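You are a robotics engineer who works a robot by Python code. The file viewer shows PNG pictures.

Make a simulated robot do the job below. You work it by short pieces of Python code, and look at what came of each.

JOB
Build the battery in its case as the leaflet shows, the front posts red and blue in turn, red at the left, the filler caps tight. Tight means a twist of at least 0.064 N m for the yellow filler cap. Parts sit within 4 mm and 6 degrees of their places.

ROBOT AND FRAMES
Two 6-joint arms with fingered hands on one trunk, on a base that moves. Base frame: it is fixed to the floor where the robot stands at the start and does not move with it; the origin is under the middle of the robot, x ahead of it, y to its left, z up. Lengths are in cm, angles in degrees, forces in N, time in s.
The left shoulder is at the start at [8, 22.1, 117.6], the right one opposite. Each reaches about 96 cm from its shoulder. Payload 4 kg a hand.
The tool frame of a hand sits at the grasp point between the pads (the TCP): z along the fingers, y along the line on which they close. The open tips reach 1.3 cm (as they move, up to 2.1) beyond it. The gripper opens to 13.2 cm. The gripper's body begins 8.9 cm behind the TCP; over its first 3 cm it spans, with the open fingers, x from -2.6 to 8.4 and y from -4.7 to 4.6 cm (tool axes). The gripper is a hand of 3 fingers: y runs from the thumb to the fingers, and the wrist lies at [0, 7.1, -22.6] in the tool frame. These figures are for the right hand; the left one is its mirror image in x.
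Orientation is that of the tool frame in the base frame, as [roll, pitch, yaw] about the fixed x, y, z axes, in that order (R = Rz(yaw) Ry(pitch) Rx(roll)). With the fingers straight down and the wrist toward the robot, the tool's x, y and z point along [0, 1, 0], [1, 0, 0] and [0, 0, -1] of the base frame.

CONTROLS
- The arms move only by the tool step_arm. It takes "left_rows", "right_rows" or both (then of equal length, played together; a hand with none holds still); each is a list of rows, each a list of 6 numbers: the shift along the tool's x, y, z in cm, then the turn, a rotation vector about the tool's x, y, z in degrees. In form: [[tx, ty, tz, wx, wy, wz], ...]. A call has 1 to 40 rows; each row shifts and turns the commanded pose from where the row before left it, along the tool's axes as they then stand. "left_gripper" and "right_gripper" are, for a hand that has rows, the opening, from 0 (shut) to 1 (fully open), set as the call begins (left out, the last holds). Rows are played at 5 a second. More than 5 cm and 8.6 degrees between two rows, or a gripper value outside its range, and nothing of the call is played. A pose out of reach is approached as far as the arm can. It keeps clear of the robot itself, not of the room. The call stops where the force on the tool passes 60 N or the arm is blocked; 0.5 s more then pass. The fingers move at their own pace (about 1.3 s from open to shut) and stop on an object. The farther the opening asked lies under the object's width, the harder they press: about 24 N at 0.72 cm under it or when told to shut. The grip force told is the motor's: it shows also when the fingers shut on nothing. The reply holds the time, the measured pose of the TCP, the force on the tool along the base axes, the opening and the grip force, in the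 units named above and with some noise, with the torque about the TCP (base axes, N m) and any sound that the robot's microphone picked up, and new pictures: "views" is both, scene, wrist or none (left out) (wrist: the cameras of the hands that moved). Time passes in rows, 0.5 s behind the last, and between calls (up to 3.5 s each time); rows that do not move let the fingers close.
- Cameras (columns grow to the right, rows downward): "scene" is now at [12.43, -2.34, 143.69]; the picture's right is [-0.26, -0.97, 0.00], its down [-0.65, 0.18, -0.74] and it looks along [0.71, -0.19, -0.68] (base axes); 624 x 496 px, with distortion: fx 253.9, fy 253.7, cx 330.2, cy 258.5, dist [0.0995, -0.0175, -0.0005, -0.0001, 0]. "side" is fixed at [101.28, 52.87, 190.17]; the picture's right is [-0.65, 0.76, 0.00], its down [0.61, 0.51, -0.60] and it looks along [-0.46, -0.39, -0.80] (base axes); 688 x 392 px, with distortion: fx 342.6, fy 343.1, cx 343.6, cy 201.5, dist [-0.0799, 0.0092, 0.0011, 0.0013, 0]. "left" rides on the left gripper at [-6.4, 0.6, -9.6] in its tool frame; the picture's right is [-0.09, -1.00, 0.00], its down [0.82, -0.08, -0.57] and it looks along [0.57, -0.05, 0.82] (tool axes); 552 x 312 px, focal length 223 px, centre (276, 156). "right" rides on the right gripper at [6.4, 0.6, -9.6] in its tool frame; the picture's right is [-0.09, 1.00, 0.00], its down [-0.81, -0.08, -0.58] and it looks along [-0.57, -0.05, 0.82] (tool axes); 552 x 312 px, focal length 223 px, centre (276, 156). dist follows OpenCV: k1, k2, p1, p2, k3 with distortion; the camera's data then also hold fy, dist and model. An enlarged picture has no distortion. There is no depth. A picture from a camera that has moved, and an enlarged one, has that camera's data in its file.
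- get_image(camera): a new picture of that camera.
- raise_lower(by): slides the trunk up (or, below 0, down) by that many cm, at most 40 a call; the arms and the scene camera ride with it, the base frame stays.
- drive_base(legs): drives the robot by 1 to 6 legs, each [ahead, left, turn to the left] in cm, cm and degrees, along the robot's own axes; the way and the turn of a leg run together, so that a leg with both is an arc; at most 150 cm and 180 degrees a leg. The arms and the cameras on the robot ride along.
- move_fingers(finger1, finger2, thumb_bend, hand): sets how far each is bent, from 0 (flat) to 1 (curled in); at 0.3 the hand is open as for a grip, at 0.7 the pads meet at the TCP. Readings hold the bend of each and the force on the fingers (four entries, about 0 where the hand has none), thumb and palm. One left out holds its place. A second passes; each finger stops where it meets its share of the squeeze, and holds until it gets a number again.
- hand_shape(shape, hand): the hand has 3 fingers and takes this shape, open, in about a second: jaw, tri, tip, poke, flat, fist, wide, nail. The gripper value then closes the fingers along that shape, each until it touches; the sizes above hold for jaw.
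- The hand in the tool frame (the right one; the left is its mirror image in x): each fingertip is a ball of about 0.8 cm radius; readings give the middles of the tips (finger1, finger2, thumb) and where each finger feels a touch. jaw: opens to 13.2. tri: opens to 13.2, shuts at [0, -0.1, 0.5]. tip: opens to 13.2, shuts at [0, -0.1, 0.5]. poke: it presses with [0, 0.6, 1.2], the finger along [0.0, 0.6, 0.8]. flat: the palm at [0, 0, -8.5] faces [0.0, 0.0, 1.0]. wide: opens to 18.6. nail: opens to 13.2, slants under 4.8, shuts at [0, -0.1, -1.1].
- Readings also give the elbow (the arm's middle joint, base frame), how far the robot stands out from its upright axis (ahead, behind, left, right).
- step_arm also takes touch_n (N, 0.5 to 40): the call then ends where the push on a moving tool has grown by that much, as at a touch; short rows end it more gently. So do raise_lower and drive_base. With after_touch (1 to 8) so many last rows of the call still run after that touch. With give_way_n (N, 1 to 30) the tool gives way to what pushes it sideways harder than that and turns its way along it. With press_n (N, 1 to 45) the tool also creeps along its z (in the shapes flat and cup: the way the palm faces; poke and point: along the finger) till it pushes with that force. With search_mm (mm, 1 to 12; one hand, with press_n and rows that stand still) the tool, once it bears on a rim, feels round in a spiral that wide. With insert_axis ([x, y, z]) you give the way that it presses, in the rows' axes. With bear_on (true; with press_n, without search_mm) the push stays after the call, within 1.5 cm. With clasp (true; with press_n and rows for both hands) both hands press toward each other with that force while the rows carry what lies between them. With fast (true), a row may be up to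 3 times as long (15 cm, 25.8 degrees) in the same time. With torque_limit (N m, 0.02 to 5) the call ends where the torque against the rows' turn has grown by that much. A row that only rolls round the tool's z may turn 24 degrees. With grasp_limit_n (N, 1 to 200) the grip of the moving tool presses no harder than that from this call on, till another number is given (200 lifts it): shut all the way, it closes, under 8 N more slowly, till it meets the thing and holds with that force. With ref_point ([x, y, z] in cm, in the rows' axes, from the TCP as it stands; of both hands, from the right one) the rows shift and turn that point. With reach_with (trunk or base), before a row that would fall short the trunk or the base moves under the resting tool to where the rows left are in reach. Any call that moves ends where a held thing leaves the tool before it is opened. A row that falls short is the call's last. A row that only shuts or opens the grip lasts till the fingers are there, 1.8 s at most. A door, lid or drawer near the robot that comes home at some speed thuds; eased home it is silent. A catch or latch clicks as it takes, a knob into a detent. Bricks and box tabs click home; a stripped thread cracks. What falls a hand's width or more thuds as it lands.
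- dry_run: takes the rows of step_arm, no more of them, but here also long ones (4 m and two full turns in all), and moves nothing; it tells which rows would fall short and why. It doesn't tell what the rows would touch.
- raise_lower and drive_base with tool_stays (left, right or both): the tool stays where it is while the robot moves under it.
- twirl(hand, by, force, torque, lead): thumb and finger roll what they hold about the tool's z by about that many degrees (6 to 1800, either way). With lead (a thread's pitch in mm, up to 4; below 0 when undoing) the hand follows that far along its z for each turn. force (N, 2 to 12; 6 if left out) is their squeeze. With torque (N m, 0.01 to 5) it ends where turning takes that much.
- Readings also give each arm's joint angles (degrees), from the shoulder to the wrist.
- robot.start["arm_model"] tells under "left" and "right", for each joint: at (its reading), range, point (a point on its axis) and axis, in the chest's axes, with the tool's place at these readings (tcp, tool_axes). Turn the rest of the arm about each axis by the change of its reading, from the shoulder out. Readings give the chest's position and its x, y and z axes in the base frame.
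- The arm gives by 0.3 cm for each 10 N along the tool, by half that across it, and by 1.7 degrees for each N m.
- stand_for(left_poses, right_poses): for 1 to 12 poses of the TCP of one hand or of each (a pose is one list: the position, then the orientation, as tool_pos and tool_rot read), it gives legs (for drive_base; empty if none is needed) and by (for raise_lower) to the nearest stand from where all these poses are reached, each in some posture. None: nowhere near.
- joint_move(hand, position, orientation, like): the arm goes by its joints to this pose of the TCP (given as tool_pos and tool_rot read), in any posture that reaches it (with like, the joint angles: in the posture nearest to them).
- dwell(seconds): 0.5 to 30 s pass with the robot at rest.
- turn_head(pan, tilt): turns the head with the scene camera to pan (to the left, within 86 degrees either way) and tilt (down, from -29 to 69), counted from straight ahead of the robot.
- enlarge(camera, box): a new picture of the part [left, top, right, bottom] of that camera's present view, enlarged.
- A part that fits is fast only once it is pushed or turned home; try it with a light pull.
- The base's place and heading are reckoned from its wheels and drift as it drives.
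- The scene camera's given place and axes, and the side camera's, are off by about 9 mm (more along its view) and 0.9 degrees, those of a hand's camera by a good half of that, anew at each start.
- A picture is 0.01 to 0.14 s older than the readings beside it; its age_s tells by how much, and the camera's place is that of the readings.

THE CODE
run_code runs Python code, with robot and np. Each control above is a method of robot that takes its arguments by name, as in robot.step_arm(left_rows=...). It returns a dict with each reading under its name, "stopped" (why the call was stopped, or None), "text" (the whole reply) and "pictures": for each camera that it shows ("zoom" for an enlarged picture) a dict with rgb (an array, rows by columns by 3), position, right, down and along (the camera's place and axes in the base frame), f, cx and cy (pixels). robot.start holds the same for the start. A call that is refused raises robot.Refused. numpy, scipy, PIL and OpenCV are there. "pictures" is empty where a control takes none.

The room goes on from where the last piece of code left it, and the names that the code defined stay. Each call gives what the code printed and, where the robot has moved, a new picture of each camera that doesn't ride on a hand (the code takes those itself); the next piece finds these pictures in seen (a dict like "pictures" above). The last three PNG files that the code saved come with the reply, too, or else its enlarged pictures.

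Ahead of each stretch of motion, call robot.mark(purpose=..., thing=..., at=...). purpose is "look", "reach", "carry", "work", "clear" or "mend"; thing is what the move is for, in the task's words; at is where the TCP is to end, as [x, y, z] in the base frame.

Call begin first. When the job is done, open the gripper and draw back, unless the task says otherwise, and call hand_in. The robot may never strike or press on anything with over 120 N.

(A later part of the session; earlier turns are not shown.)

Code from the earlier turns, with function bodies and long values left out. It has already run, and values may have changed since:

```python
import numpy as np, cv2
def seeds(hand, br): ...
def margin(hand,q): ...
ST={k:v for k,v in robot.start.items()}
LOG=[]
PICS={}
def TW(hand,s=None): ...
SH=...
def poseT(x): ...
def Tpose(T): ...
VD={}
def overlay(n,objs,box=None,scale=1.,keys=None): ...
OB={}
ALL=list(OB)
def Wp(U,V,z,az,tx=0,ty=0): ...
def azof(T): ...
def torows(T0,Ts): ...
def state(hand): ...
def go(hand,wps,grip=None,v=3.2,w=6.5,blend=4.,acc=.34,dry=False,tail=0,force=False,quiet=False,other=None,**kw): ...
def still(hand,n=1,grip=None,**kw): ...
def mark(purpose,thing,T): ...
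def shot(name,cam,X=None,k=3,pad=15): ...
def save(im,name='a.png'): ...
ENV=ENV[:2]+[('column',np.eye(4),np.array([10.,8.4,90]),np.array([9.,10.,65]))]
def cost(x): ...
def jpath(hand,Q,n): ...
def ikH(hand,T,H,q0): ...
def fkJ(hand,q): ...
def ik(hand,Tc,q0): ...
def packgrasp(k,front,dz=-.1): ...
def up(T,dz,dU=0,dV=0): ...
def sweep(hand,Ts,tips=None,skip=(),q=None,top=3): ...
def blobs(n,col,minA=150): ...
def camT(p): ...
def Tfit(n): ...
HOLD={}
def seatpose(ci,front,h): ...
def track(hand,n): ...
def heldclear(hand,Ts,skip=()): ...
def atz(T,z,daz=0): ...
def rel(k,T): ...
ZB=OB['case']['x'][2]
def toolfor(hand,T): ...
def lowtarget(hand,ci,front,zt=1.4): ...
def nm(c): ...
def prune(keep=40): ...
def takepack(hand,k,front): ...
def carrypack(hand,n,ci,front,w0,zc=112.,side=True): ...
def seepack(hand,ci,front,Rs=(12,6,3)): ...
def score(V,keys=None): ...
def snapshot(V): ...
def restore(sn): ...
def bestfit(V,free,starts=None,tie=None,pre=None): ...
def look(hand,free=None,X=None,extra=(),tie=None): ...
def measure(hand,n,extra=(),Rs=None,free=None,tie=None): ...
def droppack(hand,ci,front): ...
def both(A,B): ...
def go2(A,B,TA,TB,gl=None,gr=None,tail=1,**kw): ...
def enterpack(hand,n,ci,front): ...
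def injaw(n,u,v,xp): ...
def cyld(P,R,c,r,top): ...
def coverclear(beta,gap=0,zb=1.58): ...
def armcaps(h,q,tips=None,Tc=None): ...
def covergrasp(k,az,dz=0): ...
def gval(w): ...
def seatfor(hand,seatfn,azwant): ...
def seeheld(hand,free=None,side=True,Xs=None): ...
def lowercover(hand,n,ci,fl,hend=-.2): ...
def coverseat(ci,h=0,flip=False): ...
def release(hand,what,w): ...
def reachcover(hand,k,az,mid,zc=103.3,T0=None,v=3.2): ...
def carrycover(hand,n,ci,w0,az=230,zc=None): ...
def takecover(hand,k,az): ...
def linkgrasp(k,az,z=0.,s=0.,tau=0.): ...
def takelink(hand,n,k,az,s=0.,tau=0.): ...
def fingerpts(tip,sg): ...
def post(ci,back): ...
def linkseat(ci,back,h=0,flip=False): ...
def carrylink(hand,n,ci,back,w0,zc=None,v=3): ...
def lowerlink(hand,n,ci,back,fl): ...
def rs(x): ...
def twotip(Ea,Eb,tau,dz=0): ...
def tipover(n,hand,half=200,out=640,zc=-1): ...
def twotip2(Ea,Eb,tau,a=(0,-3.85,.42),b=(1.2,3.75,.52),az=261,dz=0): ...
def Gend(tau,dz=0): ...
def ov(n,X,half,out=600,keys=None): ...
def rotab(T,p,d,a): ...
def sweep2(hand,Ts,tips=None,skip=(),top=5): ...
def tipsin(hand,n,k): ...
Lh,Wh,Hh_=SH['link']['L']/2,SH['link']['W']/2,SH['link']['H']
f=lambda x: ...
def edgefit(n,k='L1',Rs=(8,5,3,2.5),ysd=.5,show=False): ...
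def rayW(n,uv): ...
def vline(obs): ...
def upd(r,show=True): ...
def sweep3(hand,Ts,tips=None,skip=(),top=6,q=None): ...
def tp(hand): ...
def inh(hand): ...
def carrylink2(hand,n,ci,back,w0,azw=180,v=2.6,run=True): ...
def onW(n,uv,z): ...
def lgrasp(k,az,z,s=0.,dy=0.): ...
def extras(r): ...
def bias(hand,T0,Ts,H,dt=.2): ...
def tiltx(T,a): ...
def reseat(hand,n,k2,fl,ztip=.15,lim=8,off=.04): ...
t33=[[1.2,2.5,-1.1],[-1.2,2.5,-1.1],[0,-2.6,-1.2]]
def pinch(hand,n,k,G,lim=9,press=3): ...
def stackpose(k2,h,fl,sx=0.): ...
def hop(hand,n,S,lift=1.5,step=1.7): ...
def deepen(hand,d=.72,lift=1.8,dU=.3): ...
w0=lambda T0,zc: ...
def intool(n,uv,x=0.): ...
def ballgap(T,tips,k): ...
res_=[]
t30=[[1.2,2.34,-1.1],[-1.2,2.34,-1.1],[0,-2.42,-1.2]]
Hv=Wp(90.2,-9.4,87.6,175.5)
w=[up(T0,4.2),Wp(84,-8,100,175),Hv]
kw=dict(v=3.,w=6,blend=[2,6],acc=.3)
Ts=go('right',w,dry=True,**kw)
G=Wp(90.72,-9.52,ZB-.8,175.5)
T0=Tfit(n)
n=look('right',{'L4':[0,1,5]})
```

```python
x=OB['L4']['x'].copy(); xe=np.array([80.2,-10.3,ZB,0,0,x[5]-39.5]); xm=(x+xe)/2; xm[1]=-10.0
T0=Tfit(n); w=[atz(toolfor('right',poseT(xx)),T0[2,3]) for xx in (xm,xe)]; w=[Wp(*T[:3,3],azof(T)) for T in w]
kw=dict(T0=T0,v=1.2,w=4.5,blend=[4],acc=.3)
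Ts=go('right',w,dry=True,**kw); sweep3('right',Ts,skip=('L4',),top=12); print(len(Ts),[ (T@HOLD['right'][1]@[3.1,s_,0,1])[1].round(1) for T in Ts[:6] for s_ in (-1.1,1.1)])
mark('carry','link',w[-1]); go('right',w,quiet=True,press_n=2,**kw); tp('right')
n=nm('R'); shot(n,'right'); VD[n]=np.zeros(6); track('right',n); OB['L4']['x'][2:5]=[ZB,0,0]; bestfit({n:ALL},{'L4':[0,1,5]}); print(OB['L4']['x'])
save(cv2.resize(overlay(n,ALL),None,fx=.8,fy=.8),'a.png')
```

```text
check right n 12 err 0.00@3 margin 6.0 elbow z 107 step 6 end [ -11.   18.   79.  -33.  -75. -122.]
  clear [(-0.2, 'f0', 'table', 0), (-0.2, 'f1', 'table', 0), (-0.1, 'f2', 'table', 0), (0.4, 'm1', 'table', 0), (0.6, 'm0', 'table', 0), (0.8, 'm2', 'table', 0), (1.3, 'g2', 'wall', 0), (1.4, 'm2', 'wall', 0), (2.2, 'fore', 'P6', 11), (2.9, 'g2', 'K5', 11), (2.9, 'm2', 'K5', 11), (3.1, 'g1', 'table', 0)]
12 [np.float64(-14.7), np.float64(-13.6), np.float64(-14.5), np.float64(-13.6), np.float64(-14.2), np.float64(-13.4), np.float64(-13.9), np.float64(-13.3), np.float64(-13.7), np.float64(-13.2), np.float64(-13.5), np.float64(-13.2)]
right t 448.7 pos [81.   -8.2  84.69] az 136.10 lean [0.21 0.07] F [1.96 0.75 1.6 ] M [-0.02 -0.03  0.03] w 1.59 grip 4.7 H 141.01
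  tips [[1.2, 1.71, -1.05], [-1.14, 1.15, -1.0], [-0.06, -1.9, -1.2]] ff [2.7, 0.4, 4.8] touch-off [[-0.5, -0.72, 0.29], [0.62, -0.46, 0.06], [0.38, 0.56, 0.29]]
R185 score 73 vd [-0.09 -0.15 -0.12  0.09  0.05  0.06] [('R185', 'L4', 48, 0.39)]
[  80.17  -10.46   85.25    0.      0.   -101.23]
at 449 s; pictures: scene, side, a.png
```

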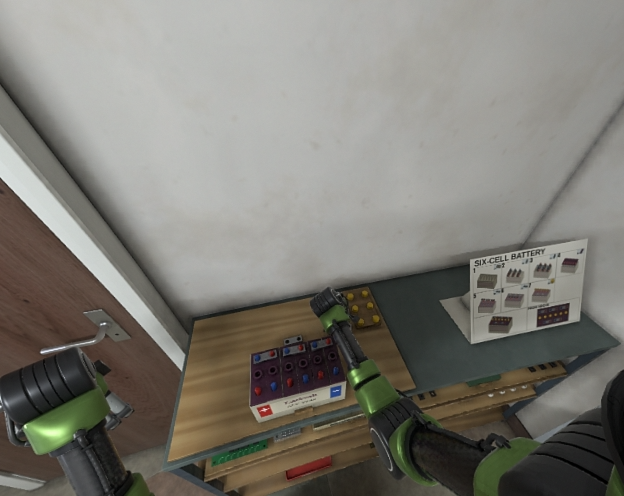

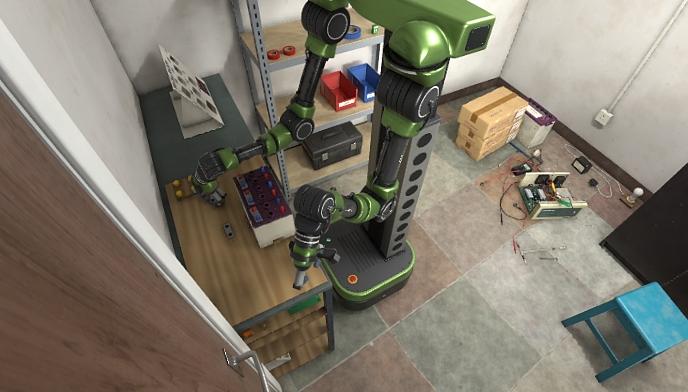

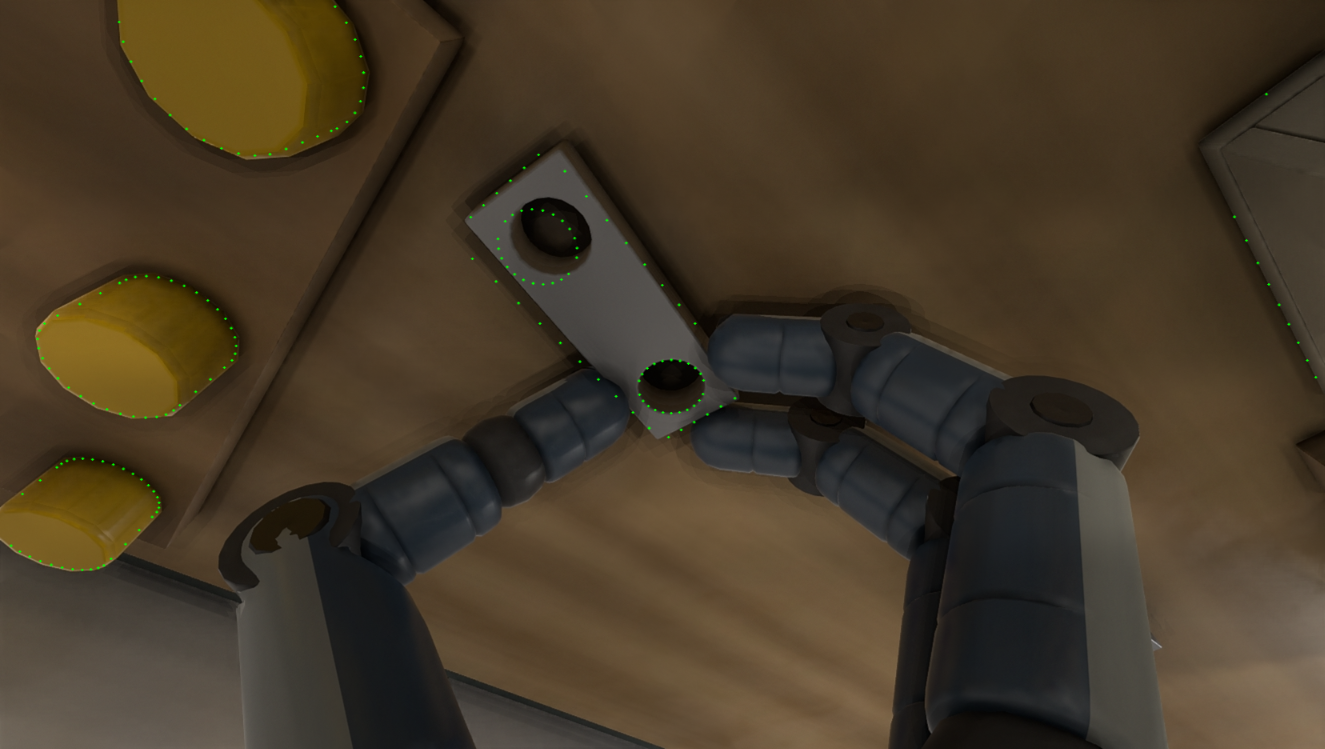

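```python
OB['L4']['x'][:2]+=[-.2,0]; OB['L4']['x'][5]-=4.5; bestfit({n:ALL},{'L4':[0,1,5]}); print(OB['L4']['x'])
release('right','link',3.3)
T0=TW('right'); Hv=up(linkgrasp('L3',181,1.7),0,.25)
w=[up(T0,2.4),up(Hv,.4,.3,-3),Hv]; kw=dict(v=2.4,w=7,blend=[1,1.5],acc=.34)
Ts=go('right',w,dry=True,**kw); sweep3('right',Ts[1:],t33,top=8)
mark('reach','link',Hv); go('right',w,quiet=True,tail=1,**kw)
s=nm('S'); shot(s,'side',np.array([[72,-25,85],[72,14,85],[95,14,85],[95,-25,88.]]),6,4)
n=look('right',{'L3':[0,1,5],'L4':[0,1,5]},extra=(s,)); print(OB['L3']['x'],OB['L4']['x'],Tpose(np.linalg.inv(linkgrasp('L3',181,0))@Tfit(n)))
save(np.hstack([ov(n,OB['L3']['x'][:3]+[0,0,.5],400,900),ov(s,OB['L4']['x'][:3],200,900)]),'a.png')
```

```text
R185 score 112 vd [-0.09 -0.15 -0.12  0.09  0.05  0.04] [('R185', 'L4', 74, 0.16)]
[  80.    -10.43   85.25    0.      0.   -106.01]
right t 450.4 pos [80.91 -8.14 84.84] az 136.10 lean [ 0.35 -0.06] F [-0.26  0.12  5.  ] M [-0.09 -0.07 -0.02] w 3.71 grip 0.1 H 140.88
  check right n 11 err 0.00@7 margin 15.5 elbow z 106 step 5 end [ -24.   19.   82.  -17.  -64. -154.]
  clear [(0.9, 'g1', 'case', 9), (1.0, 'g0', 'case', 9), (1.0, 'm1', 'case', 9), (1.1, 'm0', 'case', 9), (1.4, 'f0', 'L3', 9), (1.4, 'f1', 'L3', 9), (1.6, 'g1', 'P3', 8), (1.7, 'f0', 'L4', 0)]
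right t 453.2 pos [79.36  8.11 86.94] az 181.40 lean [-0.19 -0.3 ] F [-0.12  0.6  -0.2 ] M [-0.02 -0.02 -0.02] w 3.26 grip 0.0 H 140.99
R187 score 745 vd [-0.14  0.06 -0.04 -0.01 -0.06  0.03] [('R187', 'L3', 76, 0.25), ('S186', 'L3', 76, 0.21)]
[79.15  7.99 85.25  0.    0.   91.31] [  80.    -10.43   85.25    0.      0.   -106.01] [-0.05 -0.3  -1.76 -0.38  0.25  0.03]
at 453 s; pictures: scene, side, a.png
```

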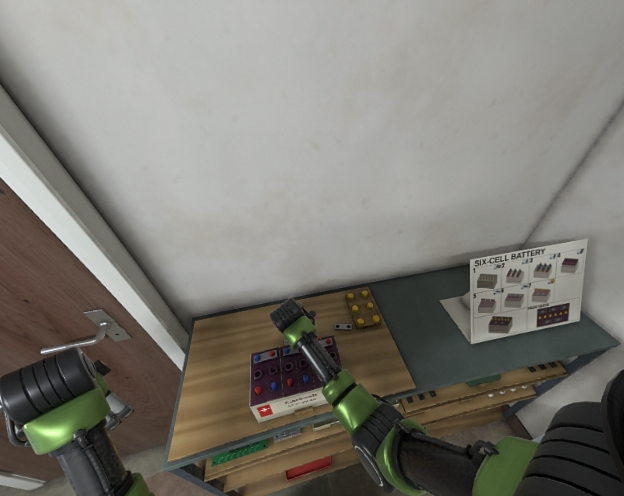

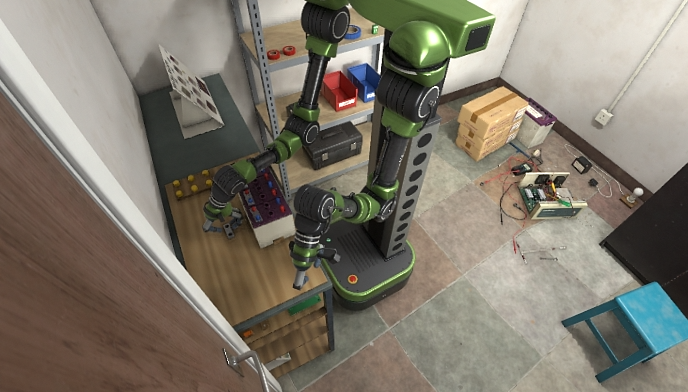

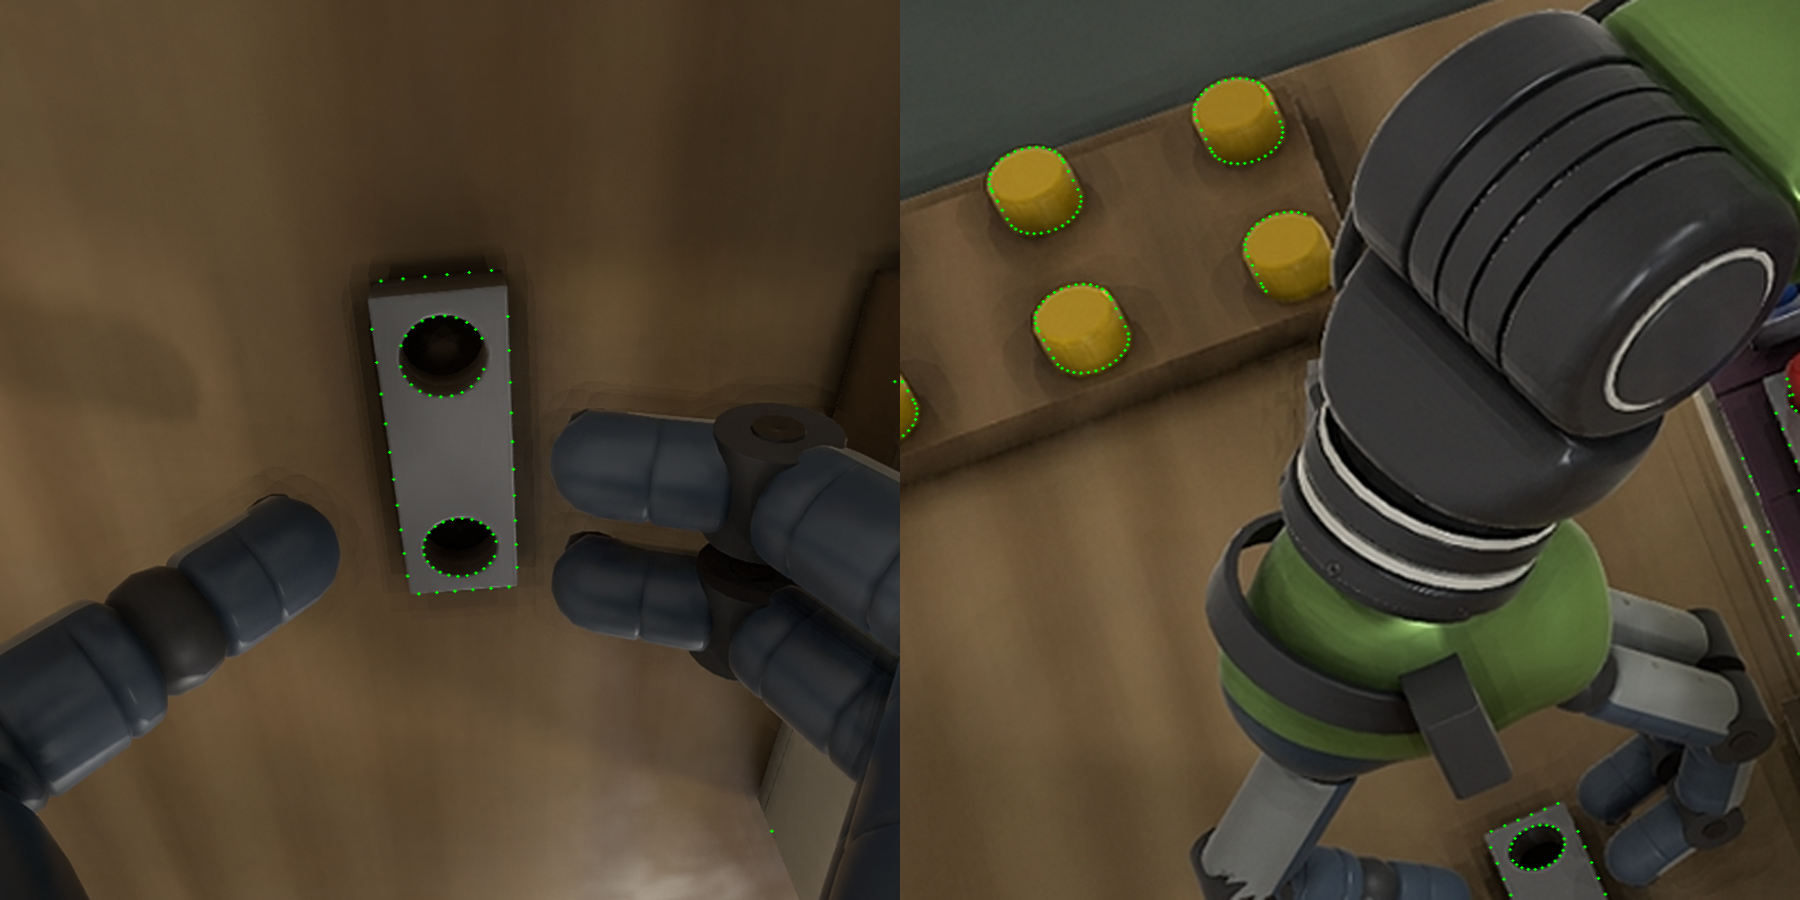

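```python
n=pinch('right',n,'L3',linkgrasp('L3',181,-.8),lim=7,press=3)
x=OB['L3']['x'].copy(); a4=OB['L4']['x'][5]%180; u=np.array([np.cos(np.radians(a4)),np.sin(np.radians(a4))])
xe=np.array([*(OB['L4']['x'][:2]+7.0*u),ZB,0,0,a4+180*round((x[5]-a4)/180)]); T0=Tfit(n); T=atz(toolfor('right',poseT(xe)),T0[2,3]); w=[Wp(*T[:3,3],azof(T))]
kw=dict(T0=T0,v=1.4,w=4.5,acc=.3)
Ts=go('right',w,dry=True,**kw); sweep3('right',Ts,skip=('L3',),top=12); heldclear('right',Ts)
mark('carry','link',w[-1]); go('right',w,quiet=True,press_n=2.5,tail=1,**kw); tp('right')
n=nm('R'); shot(n,'right'); VD[n]=np.zeros(6); track('right',n); bestfit({n:ALL},{'L4':[0,1,5],'L3':[0,1,2,3,4,5]}); print(OB['L4']['x'],OB['L3']['x'])
HOLD['right']=('L3',np.linalg.inv(Tfit(n))@poseT(OB['L3']['x'])); print(Tpose(HOLD['right'][1]),tipsin('right',n,'L3')[:,2])
save(cv2.resize(overlay(n,ALL),None,fx=.8,fy=.8),'a.png')
```

```text
STOPPED: stopped in row 8 (right hand): the force on the tool changed by as much as was asked; the commanded pose now lies on the row's line, as far along as the tool got
right t 455.4 pos [79.08  8.03 84.93] az 181.40 lean [-0.2  0.2] F [-0.89  0.09  0.9 ] M [-0.02 -0.02  0.02] w 3.28 grip 0.0 H 140.98
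  tips [[1.22, 2.3, -1.01], [-1.19, 2.47, -1.16], [0.01, -2.64, -1.29]] ff [0.0, 0.0, 0.5] touch-off [None, None, [0.5, 0.09, 1.2]]
right t 457.7 pos [79.1   8.04 84.88] az 181.40 lean [-0.1  0.2] F [ 0.53 -0.55  3.9 ] M [ 0.01 -0.03  0.02] w 1.75 grip 6.6 H 140.99
  tips [[1.24, 1.76, -1.13], [-1.22, 1.66, -1.08], [0.02, -1.86, -1.19]] ff [3.8, 3.3, 9.4] touch-off [[-0.11, -0.7, -0.04], [0.03, -0.58, 0.16], [0.09, 0.68, 0.24]]
R188 score 68 vd [-0.02 -0.01  0.01 -0.   -0.01 -0.01] [('R188', 'L3', 68, 0.18)]
in hand [  0.04   0.04  -0.44 179.55  -0.38 179.69] [0.7  0.67 0.74]
  check right n 11 err 0.00@10 margin 19.2 elbow z 106 step 1 end [ -13.   18.   80.  -21.  -63. -146.]
  clear [(-0.2, 'f1', 'table', 0), (-0.1, 'f0', 'table', 0), (-0.1, 'f2', 'table', 0), (0.6, 'm1', 'table', 0), (0.7, 'm0', 'table', 0), (0.7, 'm2', 'table', 0), (1.1, 'g1', 'case', 0), (1.2, 'g0', 'case', 0), (1.2, 'm0', 'case', 0), (1.2, 'm1', 'case', 0), (1.7, 'fore', 'P6', 4), (1.9, 'f0', 'L4', 10)]
  held [(0.8, 'L4', 10), (6.8, 'case', 0), (7.4, 'P1', 0), (7.4, 'P3', 0)]
right t 460.7 pos [81.93 -3.74 84.82] az 163.50 lean [ 0.41 -0.02] F [-2.02  0.51  2.1 ] M [-0.01 -0.04  0.01] w 1.75 grip 7.3 H 140.99
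  tips [[1.22, 1.67, -0.98], [-1.22, 1.66, -1.08], [0.02, -1.86, -1.19]] ff [3.5, 3.6, 6.8] touch-off [[-0.13, -0.55, -0.07], [0.07, -0.67, -0.07], [0.01, 0.87, 0.17]]
R189 score 105 vd [ 0.06 -0.03 -0.07  0.01  0.06 -0.01] [('R189', 'L4', 36, 0.28), ('R189', 'L3', 69, 0.15)]
[  79.97  -10.32   85.25    0.      0.   -105.62] [81.88 -3.62 85.29 -0.04 -0.01 74.37]
[   0.01    0.07   -0.43 -179.82   -0.21  179.3 ] [0.54 0.65 0.77]
at 461 s; pictures: scene, side, a.png
```

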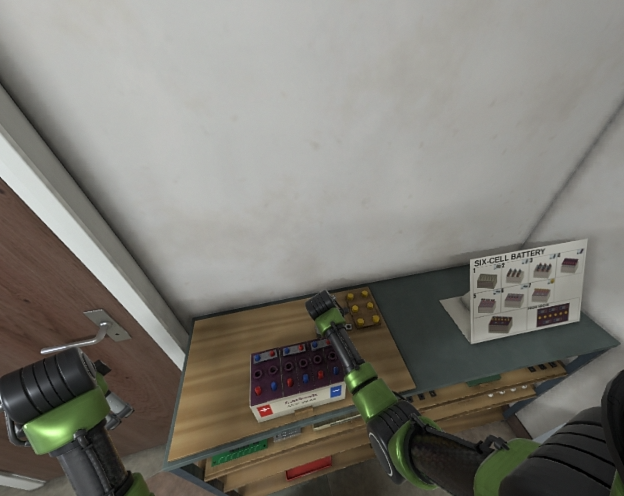

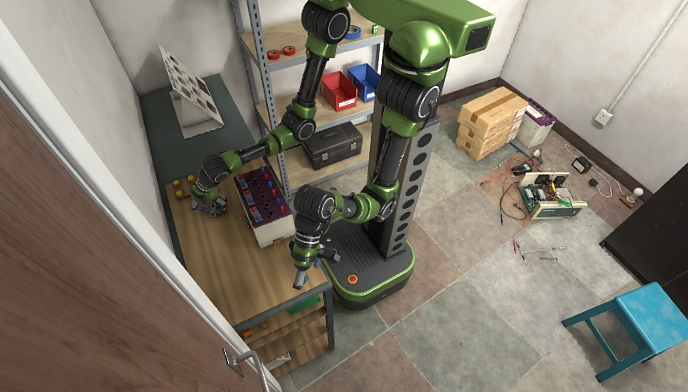

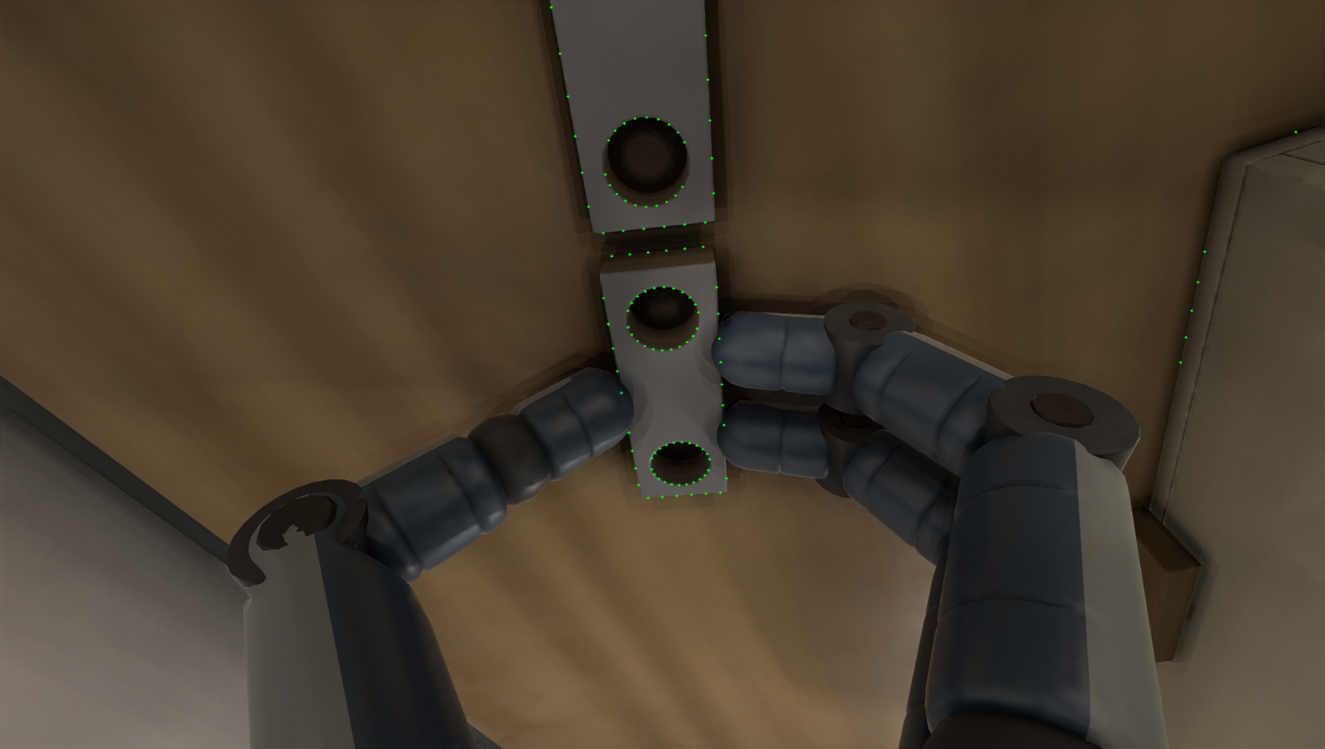

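```python
fl=seatfor('right',lambda f:stackpose('L4',0,f),164); SX=-1.3; S_=stackpose('L4',0,fl,SX); print(Tpose(S_))
hop('right',n,S_)
n=nm('R'); shot(n,'right'); OB['L3']['x']=Tpose(S_); bestfit({n:ALL},{'L3':[0,1,2,3,4,5],'L4':[0,1,5]}); HOLD['right']=('L3',np.linalg.inv(Tfit(n))@poseT(OB['L3']['x']))
e=rel('L3',stackpose('L4',0,fl,SX)); print(e,tipsin('right',n,'L3')[:,2],OB['L4']['x'])
save(ov(n,OB['L3']['x'][:3]+[0,0,.5],330,900),'a.png')
```

```text
[80.32 -9.07 86.08  0.    0.   74.38]
  check right n 9 err 0.00@8 margin 18.0 elbow z 106 step 2 end [  -6.   14.   87.  -17.  -64. -154.]
  clear [(-0.1, 'f0', 'L4', 6), (0.0, 'f1', 'L4', 6), (0.3, 'f2', 'L4', 6), (0.6, 'f0', 'table', 6), (0.8, 'f1', 'table', 6), (0.9, 'f2', 'table', 6)]
right t 462.8 pos [80.48 -9.05 85.67] az 163.60 lean [0.34 0.11] F [ 0.19 -0.78  2.4 ] M [-0.02 -0.03 -0.02] w 1.76 grip 6.8 H 140.99
  tips [[1.22, 1.67, -0.98], [-1.22, 1.66, -1.08], [0.02, -1.86, -1.19]] ff [3.5, 3.2, 7.1] touch-off [[-0.15, -0.59, 0.0], [0.01, -0.56, -0.05], [-0.03, 0.74, 0.09]]
R190 score 104 vd [ 0.05 -0.07 -0.16 -0.   -0.01  0.12] [('R190', 'L3', 69, 0.17), ('R190', 'L4', 20, 0.1)]
[-0.12  0.03  0.12 -0.04  0.21 -0.14] [0.53 0.64 0.76] [  79.97  -10.41   85.25    0.      0.   -105.94]
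at 463 s; pictures: scene, side, a.png
```

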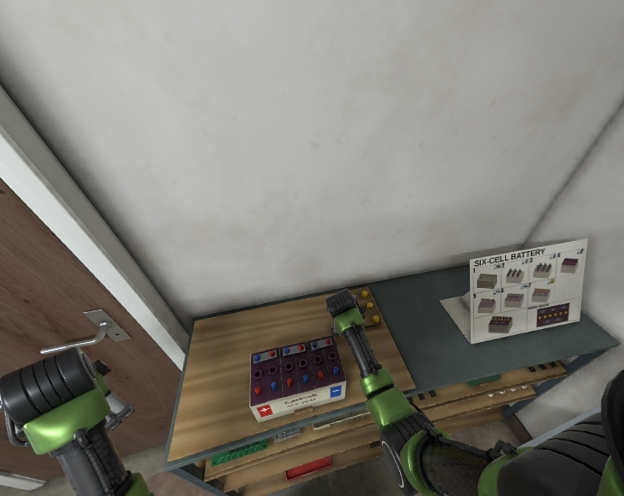

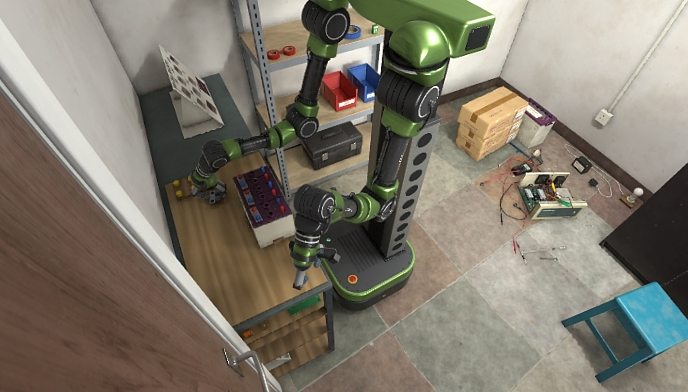

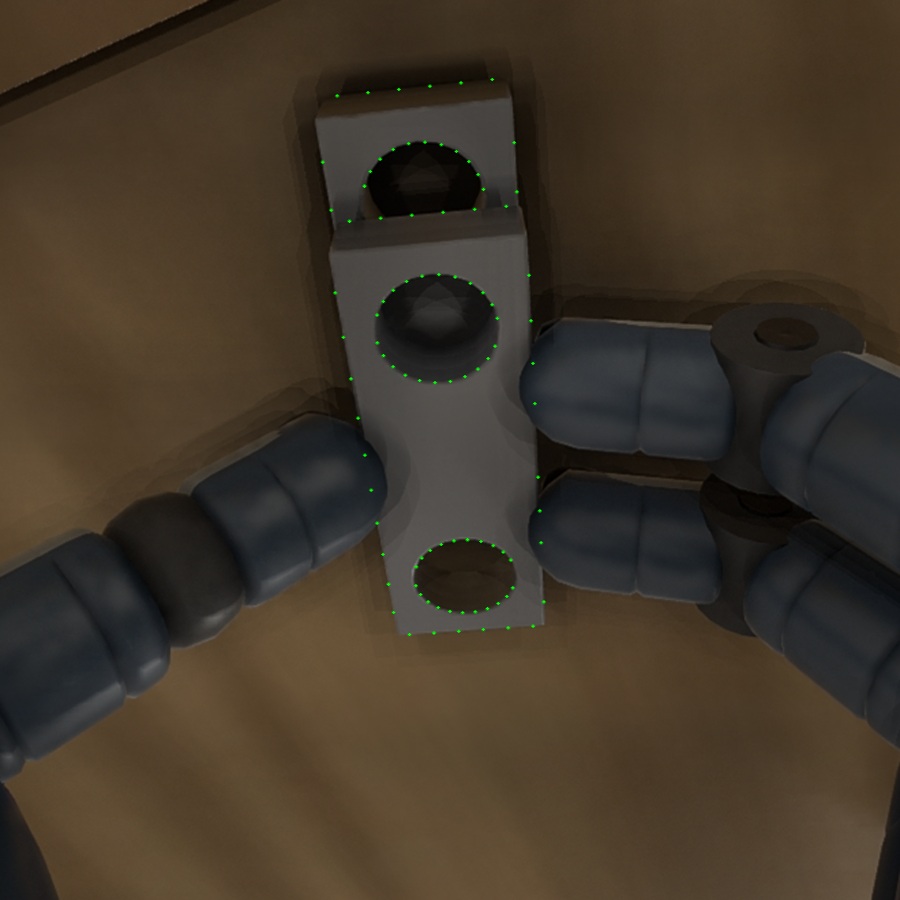

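```python
import inspect
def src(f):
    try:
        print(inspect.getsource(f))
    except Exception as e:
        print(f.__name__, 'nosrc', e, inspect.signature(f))
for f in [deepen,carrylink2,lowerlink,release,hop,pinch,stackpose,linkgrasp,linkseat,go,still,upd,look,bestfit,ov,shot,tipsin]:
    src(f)
print(HOLD)
print({k:np.round(v,2).tolist() for k,v in OB.items()} if not isinstance(list(OB.values())[0],dict) else OB)
```

```text
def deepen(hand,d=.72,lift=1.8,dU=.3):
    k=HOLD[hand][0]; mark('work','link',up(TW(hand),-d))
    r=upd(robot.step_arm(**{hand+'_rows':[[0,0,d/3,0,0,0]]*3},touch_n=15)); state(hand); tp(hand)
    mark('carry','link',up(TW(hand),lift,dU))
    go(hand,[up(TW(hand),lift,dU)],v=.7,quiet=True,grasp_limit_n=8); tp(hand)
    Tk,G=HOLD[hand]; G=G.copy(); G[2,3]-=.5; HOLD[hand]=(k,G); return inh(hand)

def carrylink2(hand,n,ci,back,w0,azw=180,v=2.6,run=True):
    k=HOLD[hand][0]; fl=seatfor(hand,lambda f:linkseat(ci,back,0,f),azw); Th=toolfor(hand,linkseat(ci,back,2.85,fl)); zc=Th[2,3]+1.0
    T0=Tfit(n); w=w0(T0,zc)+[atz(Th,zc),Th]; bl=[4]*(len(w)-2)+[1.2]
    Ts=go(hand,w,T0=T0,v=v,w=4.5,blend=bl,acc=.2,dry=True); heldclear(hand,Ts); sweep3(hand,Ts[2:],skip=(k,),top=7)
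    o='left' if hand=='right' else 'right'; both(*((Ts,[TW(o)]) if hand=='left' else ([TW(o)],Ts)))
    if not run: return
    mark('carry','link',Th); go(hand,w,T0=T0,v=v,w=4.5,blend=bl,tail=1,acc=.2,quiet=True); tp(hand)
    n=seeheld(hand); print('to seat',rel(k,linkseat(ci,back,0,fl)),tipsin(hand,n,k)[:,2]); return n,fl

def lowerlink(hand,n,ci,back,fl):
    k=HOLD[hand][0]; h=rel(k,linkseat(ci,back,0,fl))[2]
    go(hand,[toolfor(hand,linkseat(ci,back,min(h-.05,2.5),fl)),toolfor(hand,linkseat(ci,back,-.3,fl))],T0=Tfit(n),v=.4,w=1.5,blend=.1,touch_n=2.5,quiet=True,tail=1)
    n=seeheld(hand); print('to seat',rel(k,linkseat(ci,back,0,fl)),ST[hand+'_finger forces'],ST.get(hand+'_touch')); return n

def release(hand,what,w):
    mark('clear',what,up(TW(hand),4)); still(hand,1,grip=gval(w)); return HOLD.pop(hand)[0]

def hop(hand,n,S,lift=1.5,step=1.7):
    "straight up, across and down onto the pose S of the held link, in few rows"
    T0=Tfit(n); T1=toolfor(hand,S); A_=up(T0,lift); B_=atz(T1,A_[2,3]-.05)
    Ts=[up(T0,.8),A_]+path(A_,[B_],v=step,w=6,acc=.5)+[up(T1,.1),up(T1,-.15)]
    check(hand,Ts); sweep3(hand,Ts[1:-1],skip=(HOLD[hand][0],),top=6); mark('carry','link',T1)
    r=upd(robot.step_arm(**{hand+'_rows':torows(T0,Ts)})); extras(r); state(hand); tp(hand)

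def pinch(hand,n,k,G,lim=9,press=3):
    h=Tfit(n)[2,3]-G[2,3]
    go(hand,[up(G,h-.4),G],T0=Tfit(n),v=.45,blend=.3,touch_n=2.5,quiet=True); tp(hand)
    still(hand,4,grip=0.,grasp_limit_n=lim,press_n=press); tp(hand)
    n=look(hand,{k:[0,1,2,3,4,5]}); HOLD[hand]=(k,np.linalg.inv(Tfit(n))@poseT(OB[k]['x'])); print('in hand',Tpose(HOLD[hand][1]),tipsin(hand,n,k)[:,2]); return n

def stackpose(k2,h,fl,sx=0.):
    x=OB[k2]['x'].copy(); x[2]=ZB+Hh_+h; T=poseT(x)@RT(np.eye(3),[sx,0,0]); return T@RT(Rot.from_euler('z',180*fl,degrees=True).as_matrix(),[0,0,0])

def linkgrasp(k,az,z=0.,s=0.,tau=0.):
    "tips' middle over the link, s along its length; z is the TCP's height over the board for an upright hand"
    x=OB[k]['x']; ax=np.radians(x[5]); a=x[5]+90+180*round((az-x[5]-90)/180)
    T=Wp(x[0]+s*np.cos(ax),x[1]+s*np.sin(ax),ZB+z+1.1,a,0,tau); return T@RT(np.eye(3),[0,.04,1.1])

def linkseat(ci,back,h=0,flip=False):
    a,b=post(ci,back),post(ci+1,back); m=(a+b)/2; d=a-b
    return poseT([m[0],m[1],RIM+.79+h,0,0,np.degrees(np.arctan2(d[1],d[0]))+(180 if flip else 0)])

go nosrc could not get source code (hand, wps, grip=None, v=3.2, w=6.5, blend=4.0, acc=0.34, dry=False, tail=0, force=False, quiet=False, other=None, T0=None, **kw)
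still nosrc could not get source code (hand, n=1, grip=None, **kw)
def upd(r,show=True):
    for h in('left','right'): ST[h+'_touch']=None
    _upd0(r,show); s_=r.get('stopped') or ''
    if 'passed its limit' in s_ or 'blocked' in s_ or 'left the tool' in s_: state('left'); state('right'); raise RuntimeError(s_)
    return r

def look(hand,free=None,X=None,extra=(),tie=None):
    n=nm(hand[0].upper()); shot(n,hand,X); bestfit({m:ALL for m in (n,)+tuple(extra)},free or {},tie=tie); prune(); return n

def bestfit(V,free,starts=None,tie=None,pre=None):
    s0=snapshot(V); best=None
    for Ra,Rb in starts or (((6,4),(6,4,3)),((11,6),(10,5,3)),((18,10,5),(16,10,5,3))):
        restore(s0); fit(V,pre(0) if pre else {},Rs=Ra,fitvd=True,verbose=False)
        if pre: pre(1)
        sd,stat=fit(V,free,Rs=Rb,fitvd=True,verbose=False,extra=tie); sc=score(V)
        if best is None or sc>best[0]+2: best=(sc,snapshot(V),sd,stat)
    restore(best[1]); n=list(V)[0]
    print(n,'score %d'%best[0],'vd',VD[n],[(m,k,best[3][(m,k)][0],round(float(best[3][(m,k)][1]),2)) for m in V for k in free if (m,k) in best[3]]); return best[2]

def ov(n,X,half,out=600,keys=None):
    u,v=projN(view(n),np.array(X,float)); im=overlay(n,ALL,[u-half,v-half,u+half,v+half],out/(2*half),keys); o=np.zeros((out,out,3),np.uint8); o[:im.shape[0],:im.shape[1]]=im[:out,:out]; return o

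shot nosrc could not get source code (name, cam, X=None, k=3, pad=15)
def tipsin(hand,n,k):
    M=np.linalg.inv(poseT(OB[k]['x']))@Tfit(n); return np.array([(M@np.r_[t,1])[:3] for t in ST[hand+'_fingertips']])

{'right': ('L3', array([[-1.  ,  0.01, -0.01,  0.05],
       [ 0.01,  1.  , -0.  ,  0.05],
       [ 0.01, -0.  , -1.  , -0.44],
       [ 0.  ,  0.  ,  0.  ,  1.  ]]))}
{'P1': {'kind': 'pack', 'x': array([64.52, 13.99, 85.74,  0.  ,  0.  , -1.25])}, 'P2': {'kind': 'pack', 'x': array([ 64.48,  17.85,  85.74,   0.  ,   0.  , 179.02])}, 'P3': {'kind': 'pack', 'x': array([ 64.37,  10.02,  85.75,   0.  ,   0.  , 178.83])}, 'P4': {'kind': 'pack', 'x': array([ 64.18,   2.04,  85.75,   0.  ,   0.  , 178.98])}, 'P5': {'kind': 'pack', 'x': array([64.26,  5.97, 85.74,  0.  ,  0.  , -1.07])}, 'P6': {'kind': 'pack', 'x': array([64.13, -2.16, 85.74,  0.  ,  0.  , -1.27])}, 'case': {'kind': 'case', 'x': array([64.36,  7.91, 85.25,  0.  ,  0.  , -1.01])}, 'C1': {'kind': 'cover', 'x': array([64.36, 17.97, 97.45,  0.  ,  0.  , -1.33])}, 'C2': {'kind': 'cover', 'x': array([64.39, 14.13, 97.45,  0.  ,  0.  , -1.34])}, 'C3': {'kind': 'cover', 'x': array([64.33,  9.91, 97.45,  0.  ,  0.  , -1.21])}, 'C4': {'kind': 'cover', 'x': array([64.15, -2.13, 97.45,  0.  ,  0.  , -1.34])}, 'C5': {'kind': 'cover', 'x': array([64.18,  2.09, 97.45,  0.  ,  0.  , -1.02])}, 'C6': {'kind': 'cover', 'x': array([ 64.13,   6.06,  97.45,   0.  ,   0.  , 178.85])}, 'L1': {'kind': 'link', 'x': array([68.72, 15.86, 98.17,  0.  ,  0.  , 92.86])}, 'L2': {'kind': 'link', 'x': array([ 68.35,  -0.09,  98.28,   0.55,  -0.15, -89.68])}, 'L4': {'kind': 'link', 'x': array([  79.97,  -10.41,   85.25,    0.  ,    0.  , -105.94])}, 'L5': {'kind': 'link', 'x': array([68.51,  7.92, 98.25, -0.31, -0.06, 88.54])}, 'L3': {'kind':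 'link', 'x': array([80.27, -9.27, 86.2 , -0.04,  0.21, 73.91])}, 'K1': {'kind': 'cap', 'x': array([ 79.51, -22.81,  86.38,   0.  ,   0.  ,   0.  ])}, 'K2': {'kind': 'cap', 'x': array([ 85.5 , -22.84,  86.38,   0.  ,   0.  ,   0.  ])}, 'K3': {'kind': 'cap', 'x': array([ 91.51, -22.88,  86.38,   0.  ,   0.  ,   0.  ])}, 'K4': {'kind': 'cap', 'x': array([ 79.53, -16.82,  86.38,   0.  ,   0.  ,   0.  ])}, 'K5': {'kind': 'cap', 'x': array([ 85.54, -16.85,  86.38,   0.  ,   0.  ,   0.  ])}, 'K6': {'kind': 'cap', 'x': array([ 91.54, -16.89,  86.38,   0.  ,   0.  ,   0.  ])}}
at 463 s; pictures: none, as the robot has not moved
```

```python
n=deepen('right')
print(ST['right_finger forces'], HOLD['right'][0])
```

```text
right t 464.0 pos [80.33 -9.17 85.35] az 163.60 lean [0.44 0.08] F [-1.35 -0.95  9.4 ] M [ 0.01 -0.02 -0.03] w 1.89 grip 7.4 H 140.92
  tips [[1.21, 1.71, -1.12], [-1.22, 1.67, -1.17], [-0.04, -1.77, -1.27]] ff [5.1, 4.7, 8.2] touch-off [[-0.12, -0.6, -0.05], [0.05, -0.54, 0.05], [0.08, 0.65, -0.05]]
right t 466.1 pos [80.79 -9.06 86.53] az 163.60 lean [0.12 0.07] F [-0.41 -0.05 -0.9 ] M [-0.02 -0.04  0.  ] w 1.83 grip 7.9 H 141.10
  tips [[1.12, 1.58, -1.07], [-1.2, 1.71, -1.1], [-0.03, -1.78, -1.23]] ff [3.5, 3.0, 6.7] touch-off [[-0.02, -0.6, -0.02], [-0.01, -0.62, 0.03], [0.02, 0.53, 0.04]]
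in hand [   0.08    0.04   -0.74 -179.58   -1.11  179.4 ] t 466.1 tip heights [0.3  0.38 0.51]
[3.5, 3.0, 0.0, 0.0, 6.7, 0.0] L3
at 466 s; pictures: scene, side, 2872_zoom.png, 2873_zoom.png, 2874_zoom.png
```

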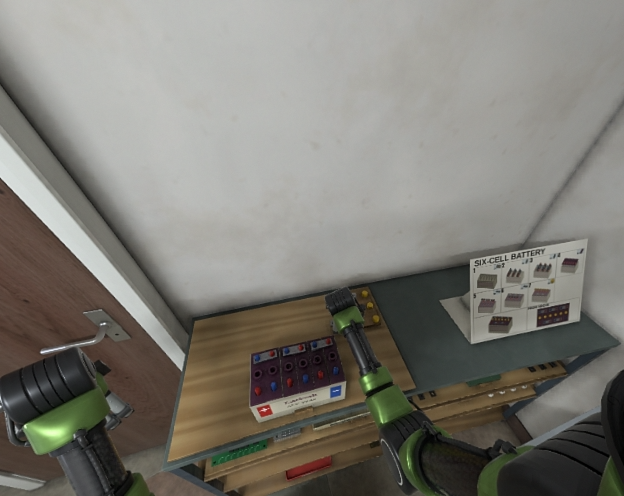

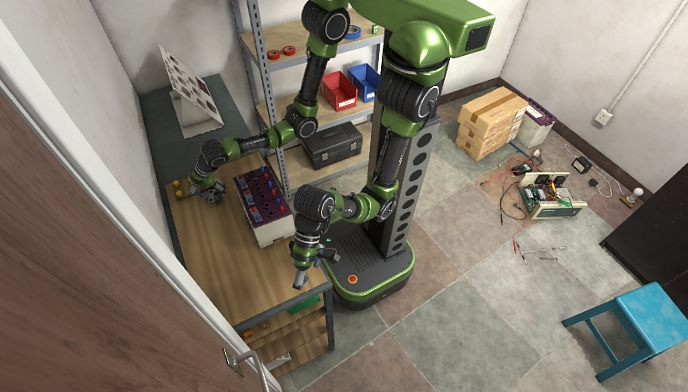

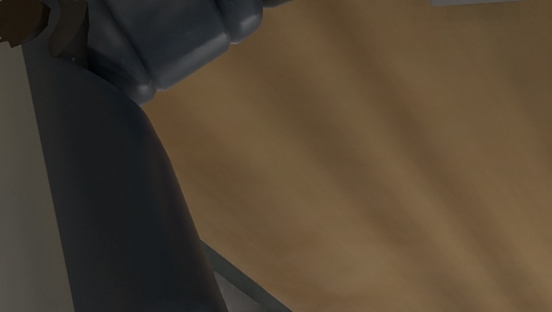

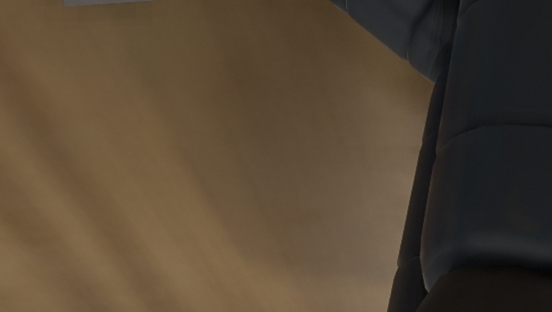

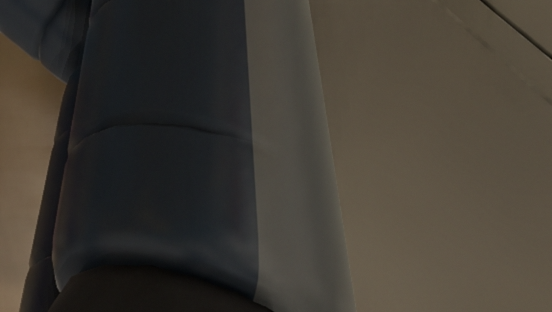

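```python
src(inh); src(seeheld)
print(n)
bestfit({n:ALL},{'L3':[0,1,2,3,4,5],'L4':[0,1,5]})
HOLD['right']=('L3',np.linalg.inv(Tfit(n))@poseT(OB['L3']['x'])); print(Tpose(HOLD['right'][1]), tipsin('right',n,'L3'), OB['L3']['x'],OB['L4']['x'])
w0=lambda T0,zc:[up(atz(T0,zc-.3),0,.3,0)]
carrylink2('right',n,2,False,w0,v=1.7,run=False)
save('a.png',ov(n,OB['L3']['x'][:3],80,900)) if False else None
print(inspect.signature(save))
```

```text
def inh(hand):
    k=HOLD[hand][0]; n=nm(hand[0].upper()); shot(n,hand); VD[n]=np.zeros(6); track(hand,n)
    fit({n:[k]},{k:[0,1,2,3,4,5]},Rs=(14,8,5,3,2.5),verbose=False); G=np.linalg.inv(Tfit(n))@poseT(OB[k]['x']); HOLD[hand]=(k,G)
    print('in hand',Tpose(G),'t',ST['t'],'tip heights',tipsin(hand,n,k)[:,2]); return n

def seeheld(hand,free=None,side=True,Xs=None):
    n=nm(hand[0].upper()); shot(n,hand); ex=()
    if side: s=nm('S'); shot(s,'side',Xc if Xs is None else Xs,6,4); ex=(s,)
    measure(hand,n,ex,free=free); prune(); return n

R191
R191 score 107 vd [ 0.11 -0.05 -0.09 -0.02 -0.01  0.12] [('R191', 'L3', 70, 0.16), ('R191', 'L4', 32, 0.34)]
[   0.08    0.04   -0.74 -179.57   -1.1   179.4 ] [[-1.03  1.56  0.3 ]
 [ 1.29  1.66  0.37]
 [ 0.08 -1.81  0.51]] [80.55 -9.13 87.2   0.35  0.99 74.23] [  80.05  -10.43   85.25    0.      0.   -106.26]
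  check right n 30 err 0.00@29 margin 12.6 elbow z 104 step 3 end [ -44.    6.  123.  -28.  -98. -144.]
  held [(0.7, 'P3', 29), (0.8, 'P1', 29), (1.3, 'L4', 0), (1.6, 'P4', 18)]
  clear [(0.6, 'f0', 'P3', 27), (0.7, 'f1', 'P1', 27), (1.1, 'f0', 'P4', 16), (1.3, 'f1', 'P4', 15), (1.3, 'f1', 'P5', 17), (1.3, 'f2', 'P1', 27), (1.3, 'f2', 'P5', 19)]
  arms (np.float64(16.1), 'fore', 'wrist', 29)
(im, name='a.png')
at 466 s; pictures: none, as the robot has not moved
```

```python
print(Hh_, SH['link'] if 'link' in SH else SH.keys()) if False else print(Hh_)
n2=inh('right')
print(len(LOG), type(LOG[-1]))
save(ov(n2,OB['L3']['x'][:3],80,900))
```

```text
0.8291912765426788
in hand [   0.08    0.04   -0.74 -179.56   -1.11  179.41] t 466.1 tip heights [0.3  0.37 0.51]
185 <class 'dict'>
at 466 s; pictures: a.png
```

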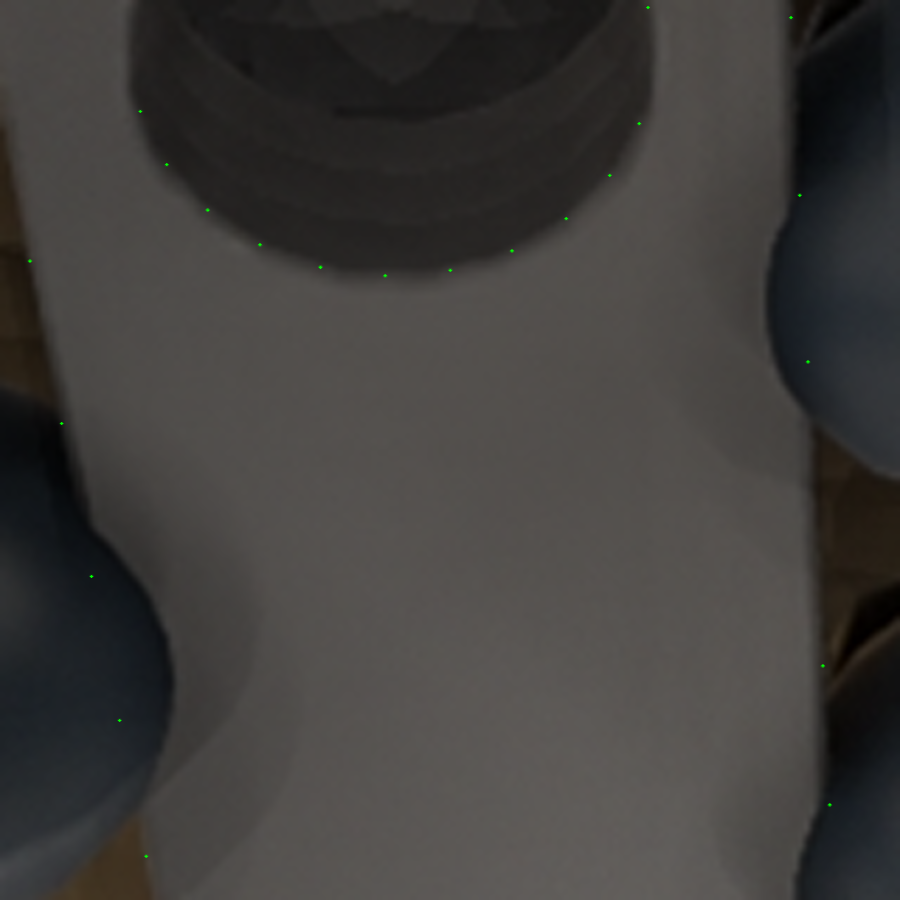

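```python
hand='right'
T0=TW(hand)
mark('work','link',up(T0,-1.9))
Ts=[up(T0,-.5,-.06),up(T0,-1.0,-.12),up(T0,-1.35,-.12),up(T0,-1.7,-.12),up(T0,-2.05,-.12)]
r=upd(robot.step_arm(right_rows=torows(T0,Ts),touch_n=16)); state(hand); tp(hand)
mark('carry','link',up(TW(hand),1.8,.3))
go(hand,[up(TW(hand),1.9,.3)],v=.7,quiet=True,grasp_limit_n=8); tp(hand)
k,G=HOLD[hand]; G=G.copy(); G[2,3]-=.3; HOLD[hand]=(k,G); n=inh(hand)
save(ov(n,OB['L3']['x'][:3],80,900))
```

```text
right t 467.5 pos [80.55 -9.06 85.11] az 163.50 lean [0.54 0.05] F [-2.03  0.83 11.2 ] M [0.02 0.03 0.03] w 1.93 grip 7.6 H 141.03
  tips [[1.24, 1.59, -1.17], [-1.19, 1.75, -1.16], [-0.01, -1.82, -1.28]] ff [7.2, 4.6, 9.0] touch-off [[-0.16, -0.54, 0.18], [-0.03, -0.66, -0.01], [-0.03, 0.75, 0.04]]
right t 468.8 pos [80.93 -9.02 86.3 ] az 163.70 lean [0.22 0.04] F [-0.32  0.84 -1.1 ] M [-0.04 -0.   -0.03] w 1.86 grip 7.4 H 140.96
  tips [[1.22, 1.6, -1.12], [-1.19, 1.75, -1.02], [0.02, -1.8, -1.23]] ff [3.3, 2.9, 6.2] touch-off [[-0.09, -0.6, -0.02], [-0.03, -0.65, -0.05], [-0.01, 0.75, 0.02]]
in hand [  0.07   0.03  -0.93 179.46   0.64 179.48] t 468.8 tip heights [0.22 0.1  0.29]
at 469 s; pictures: scene, side, a.png
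```

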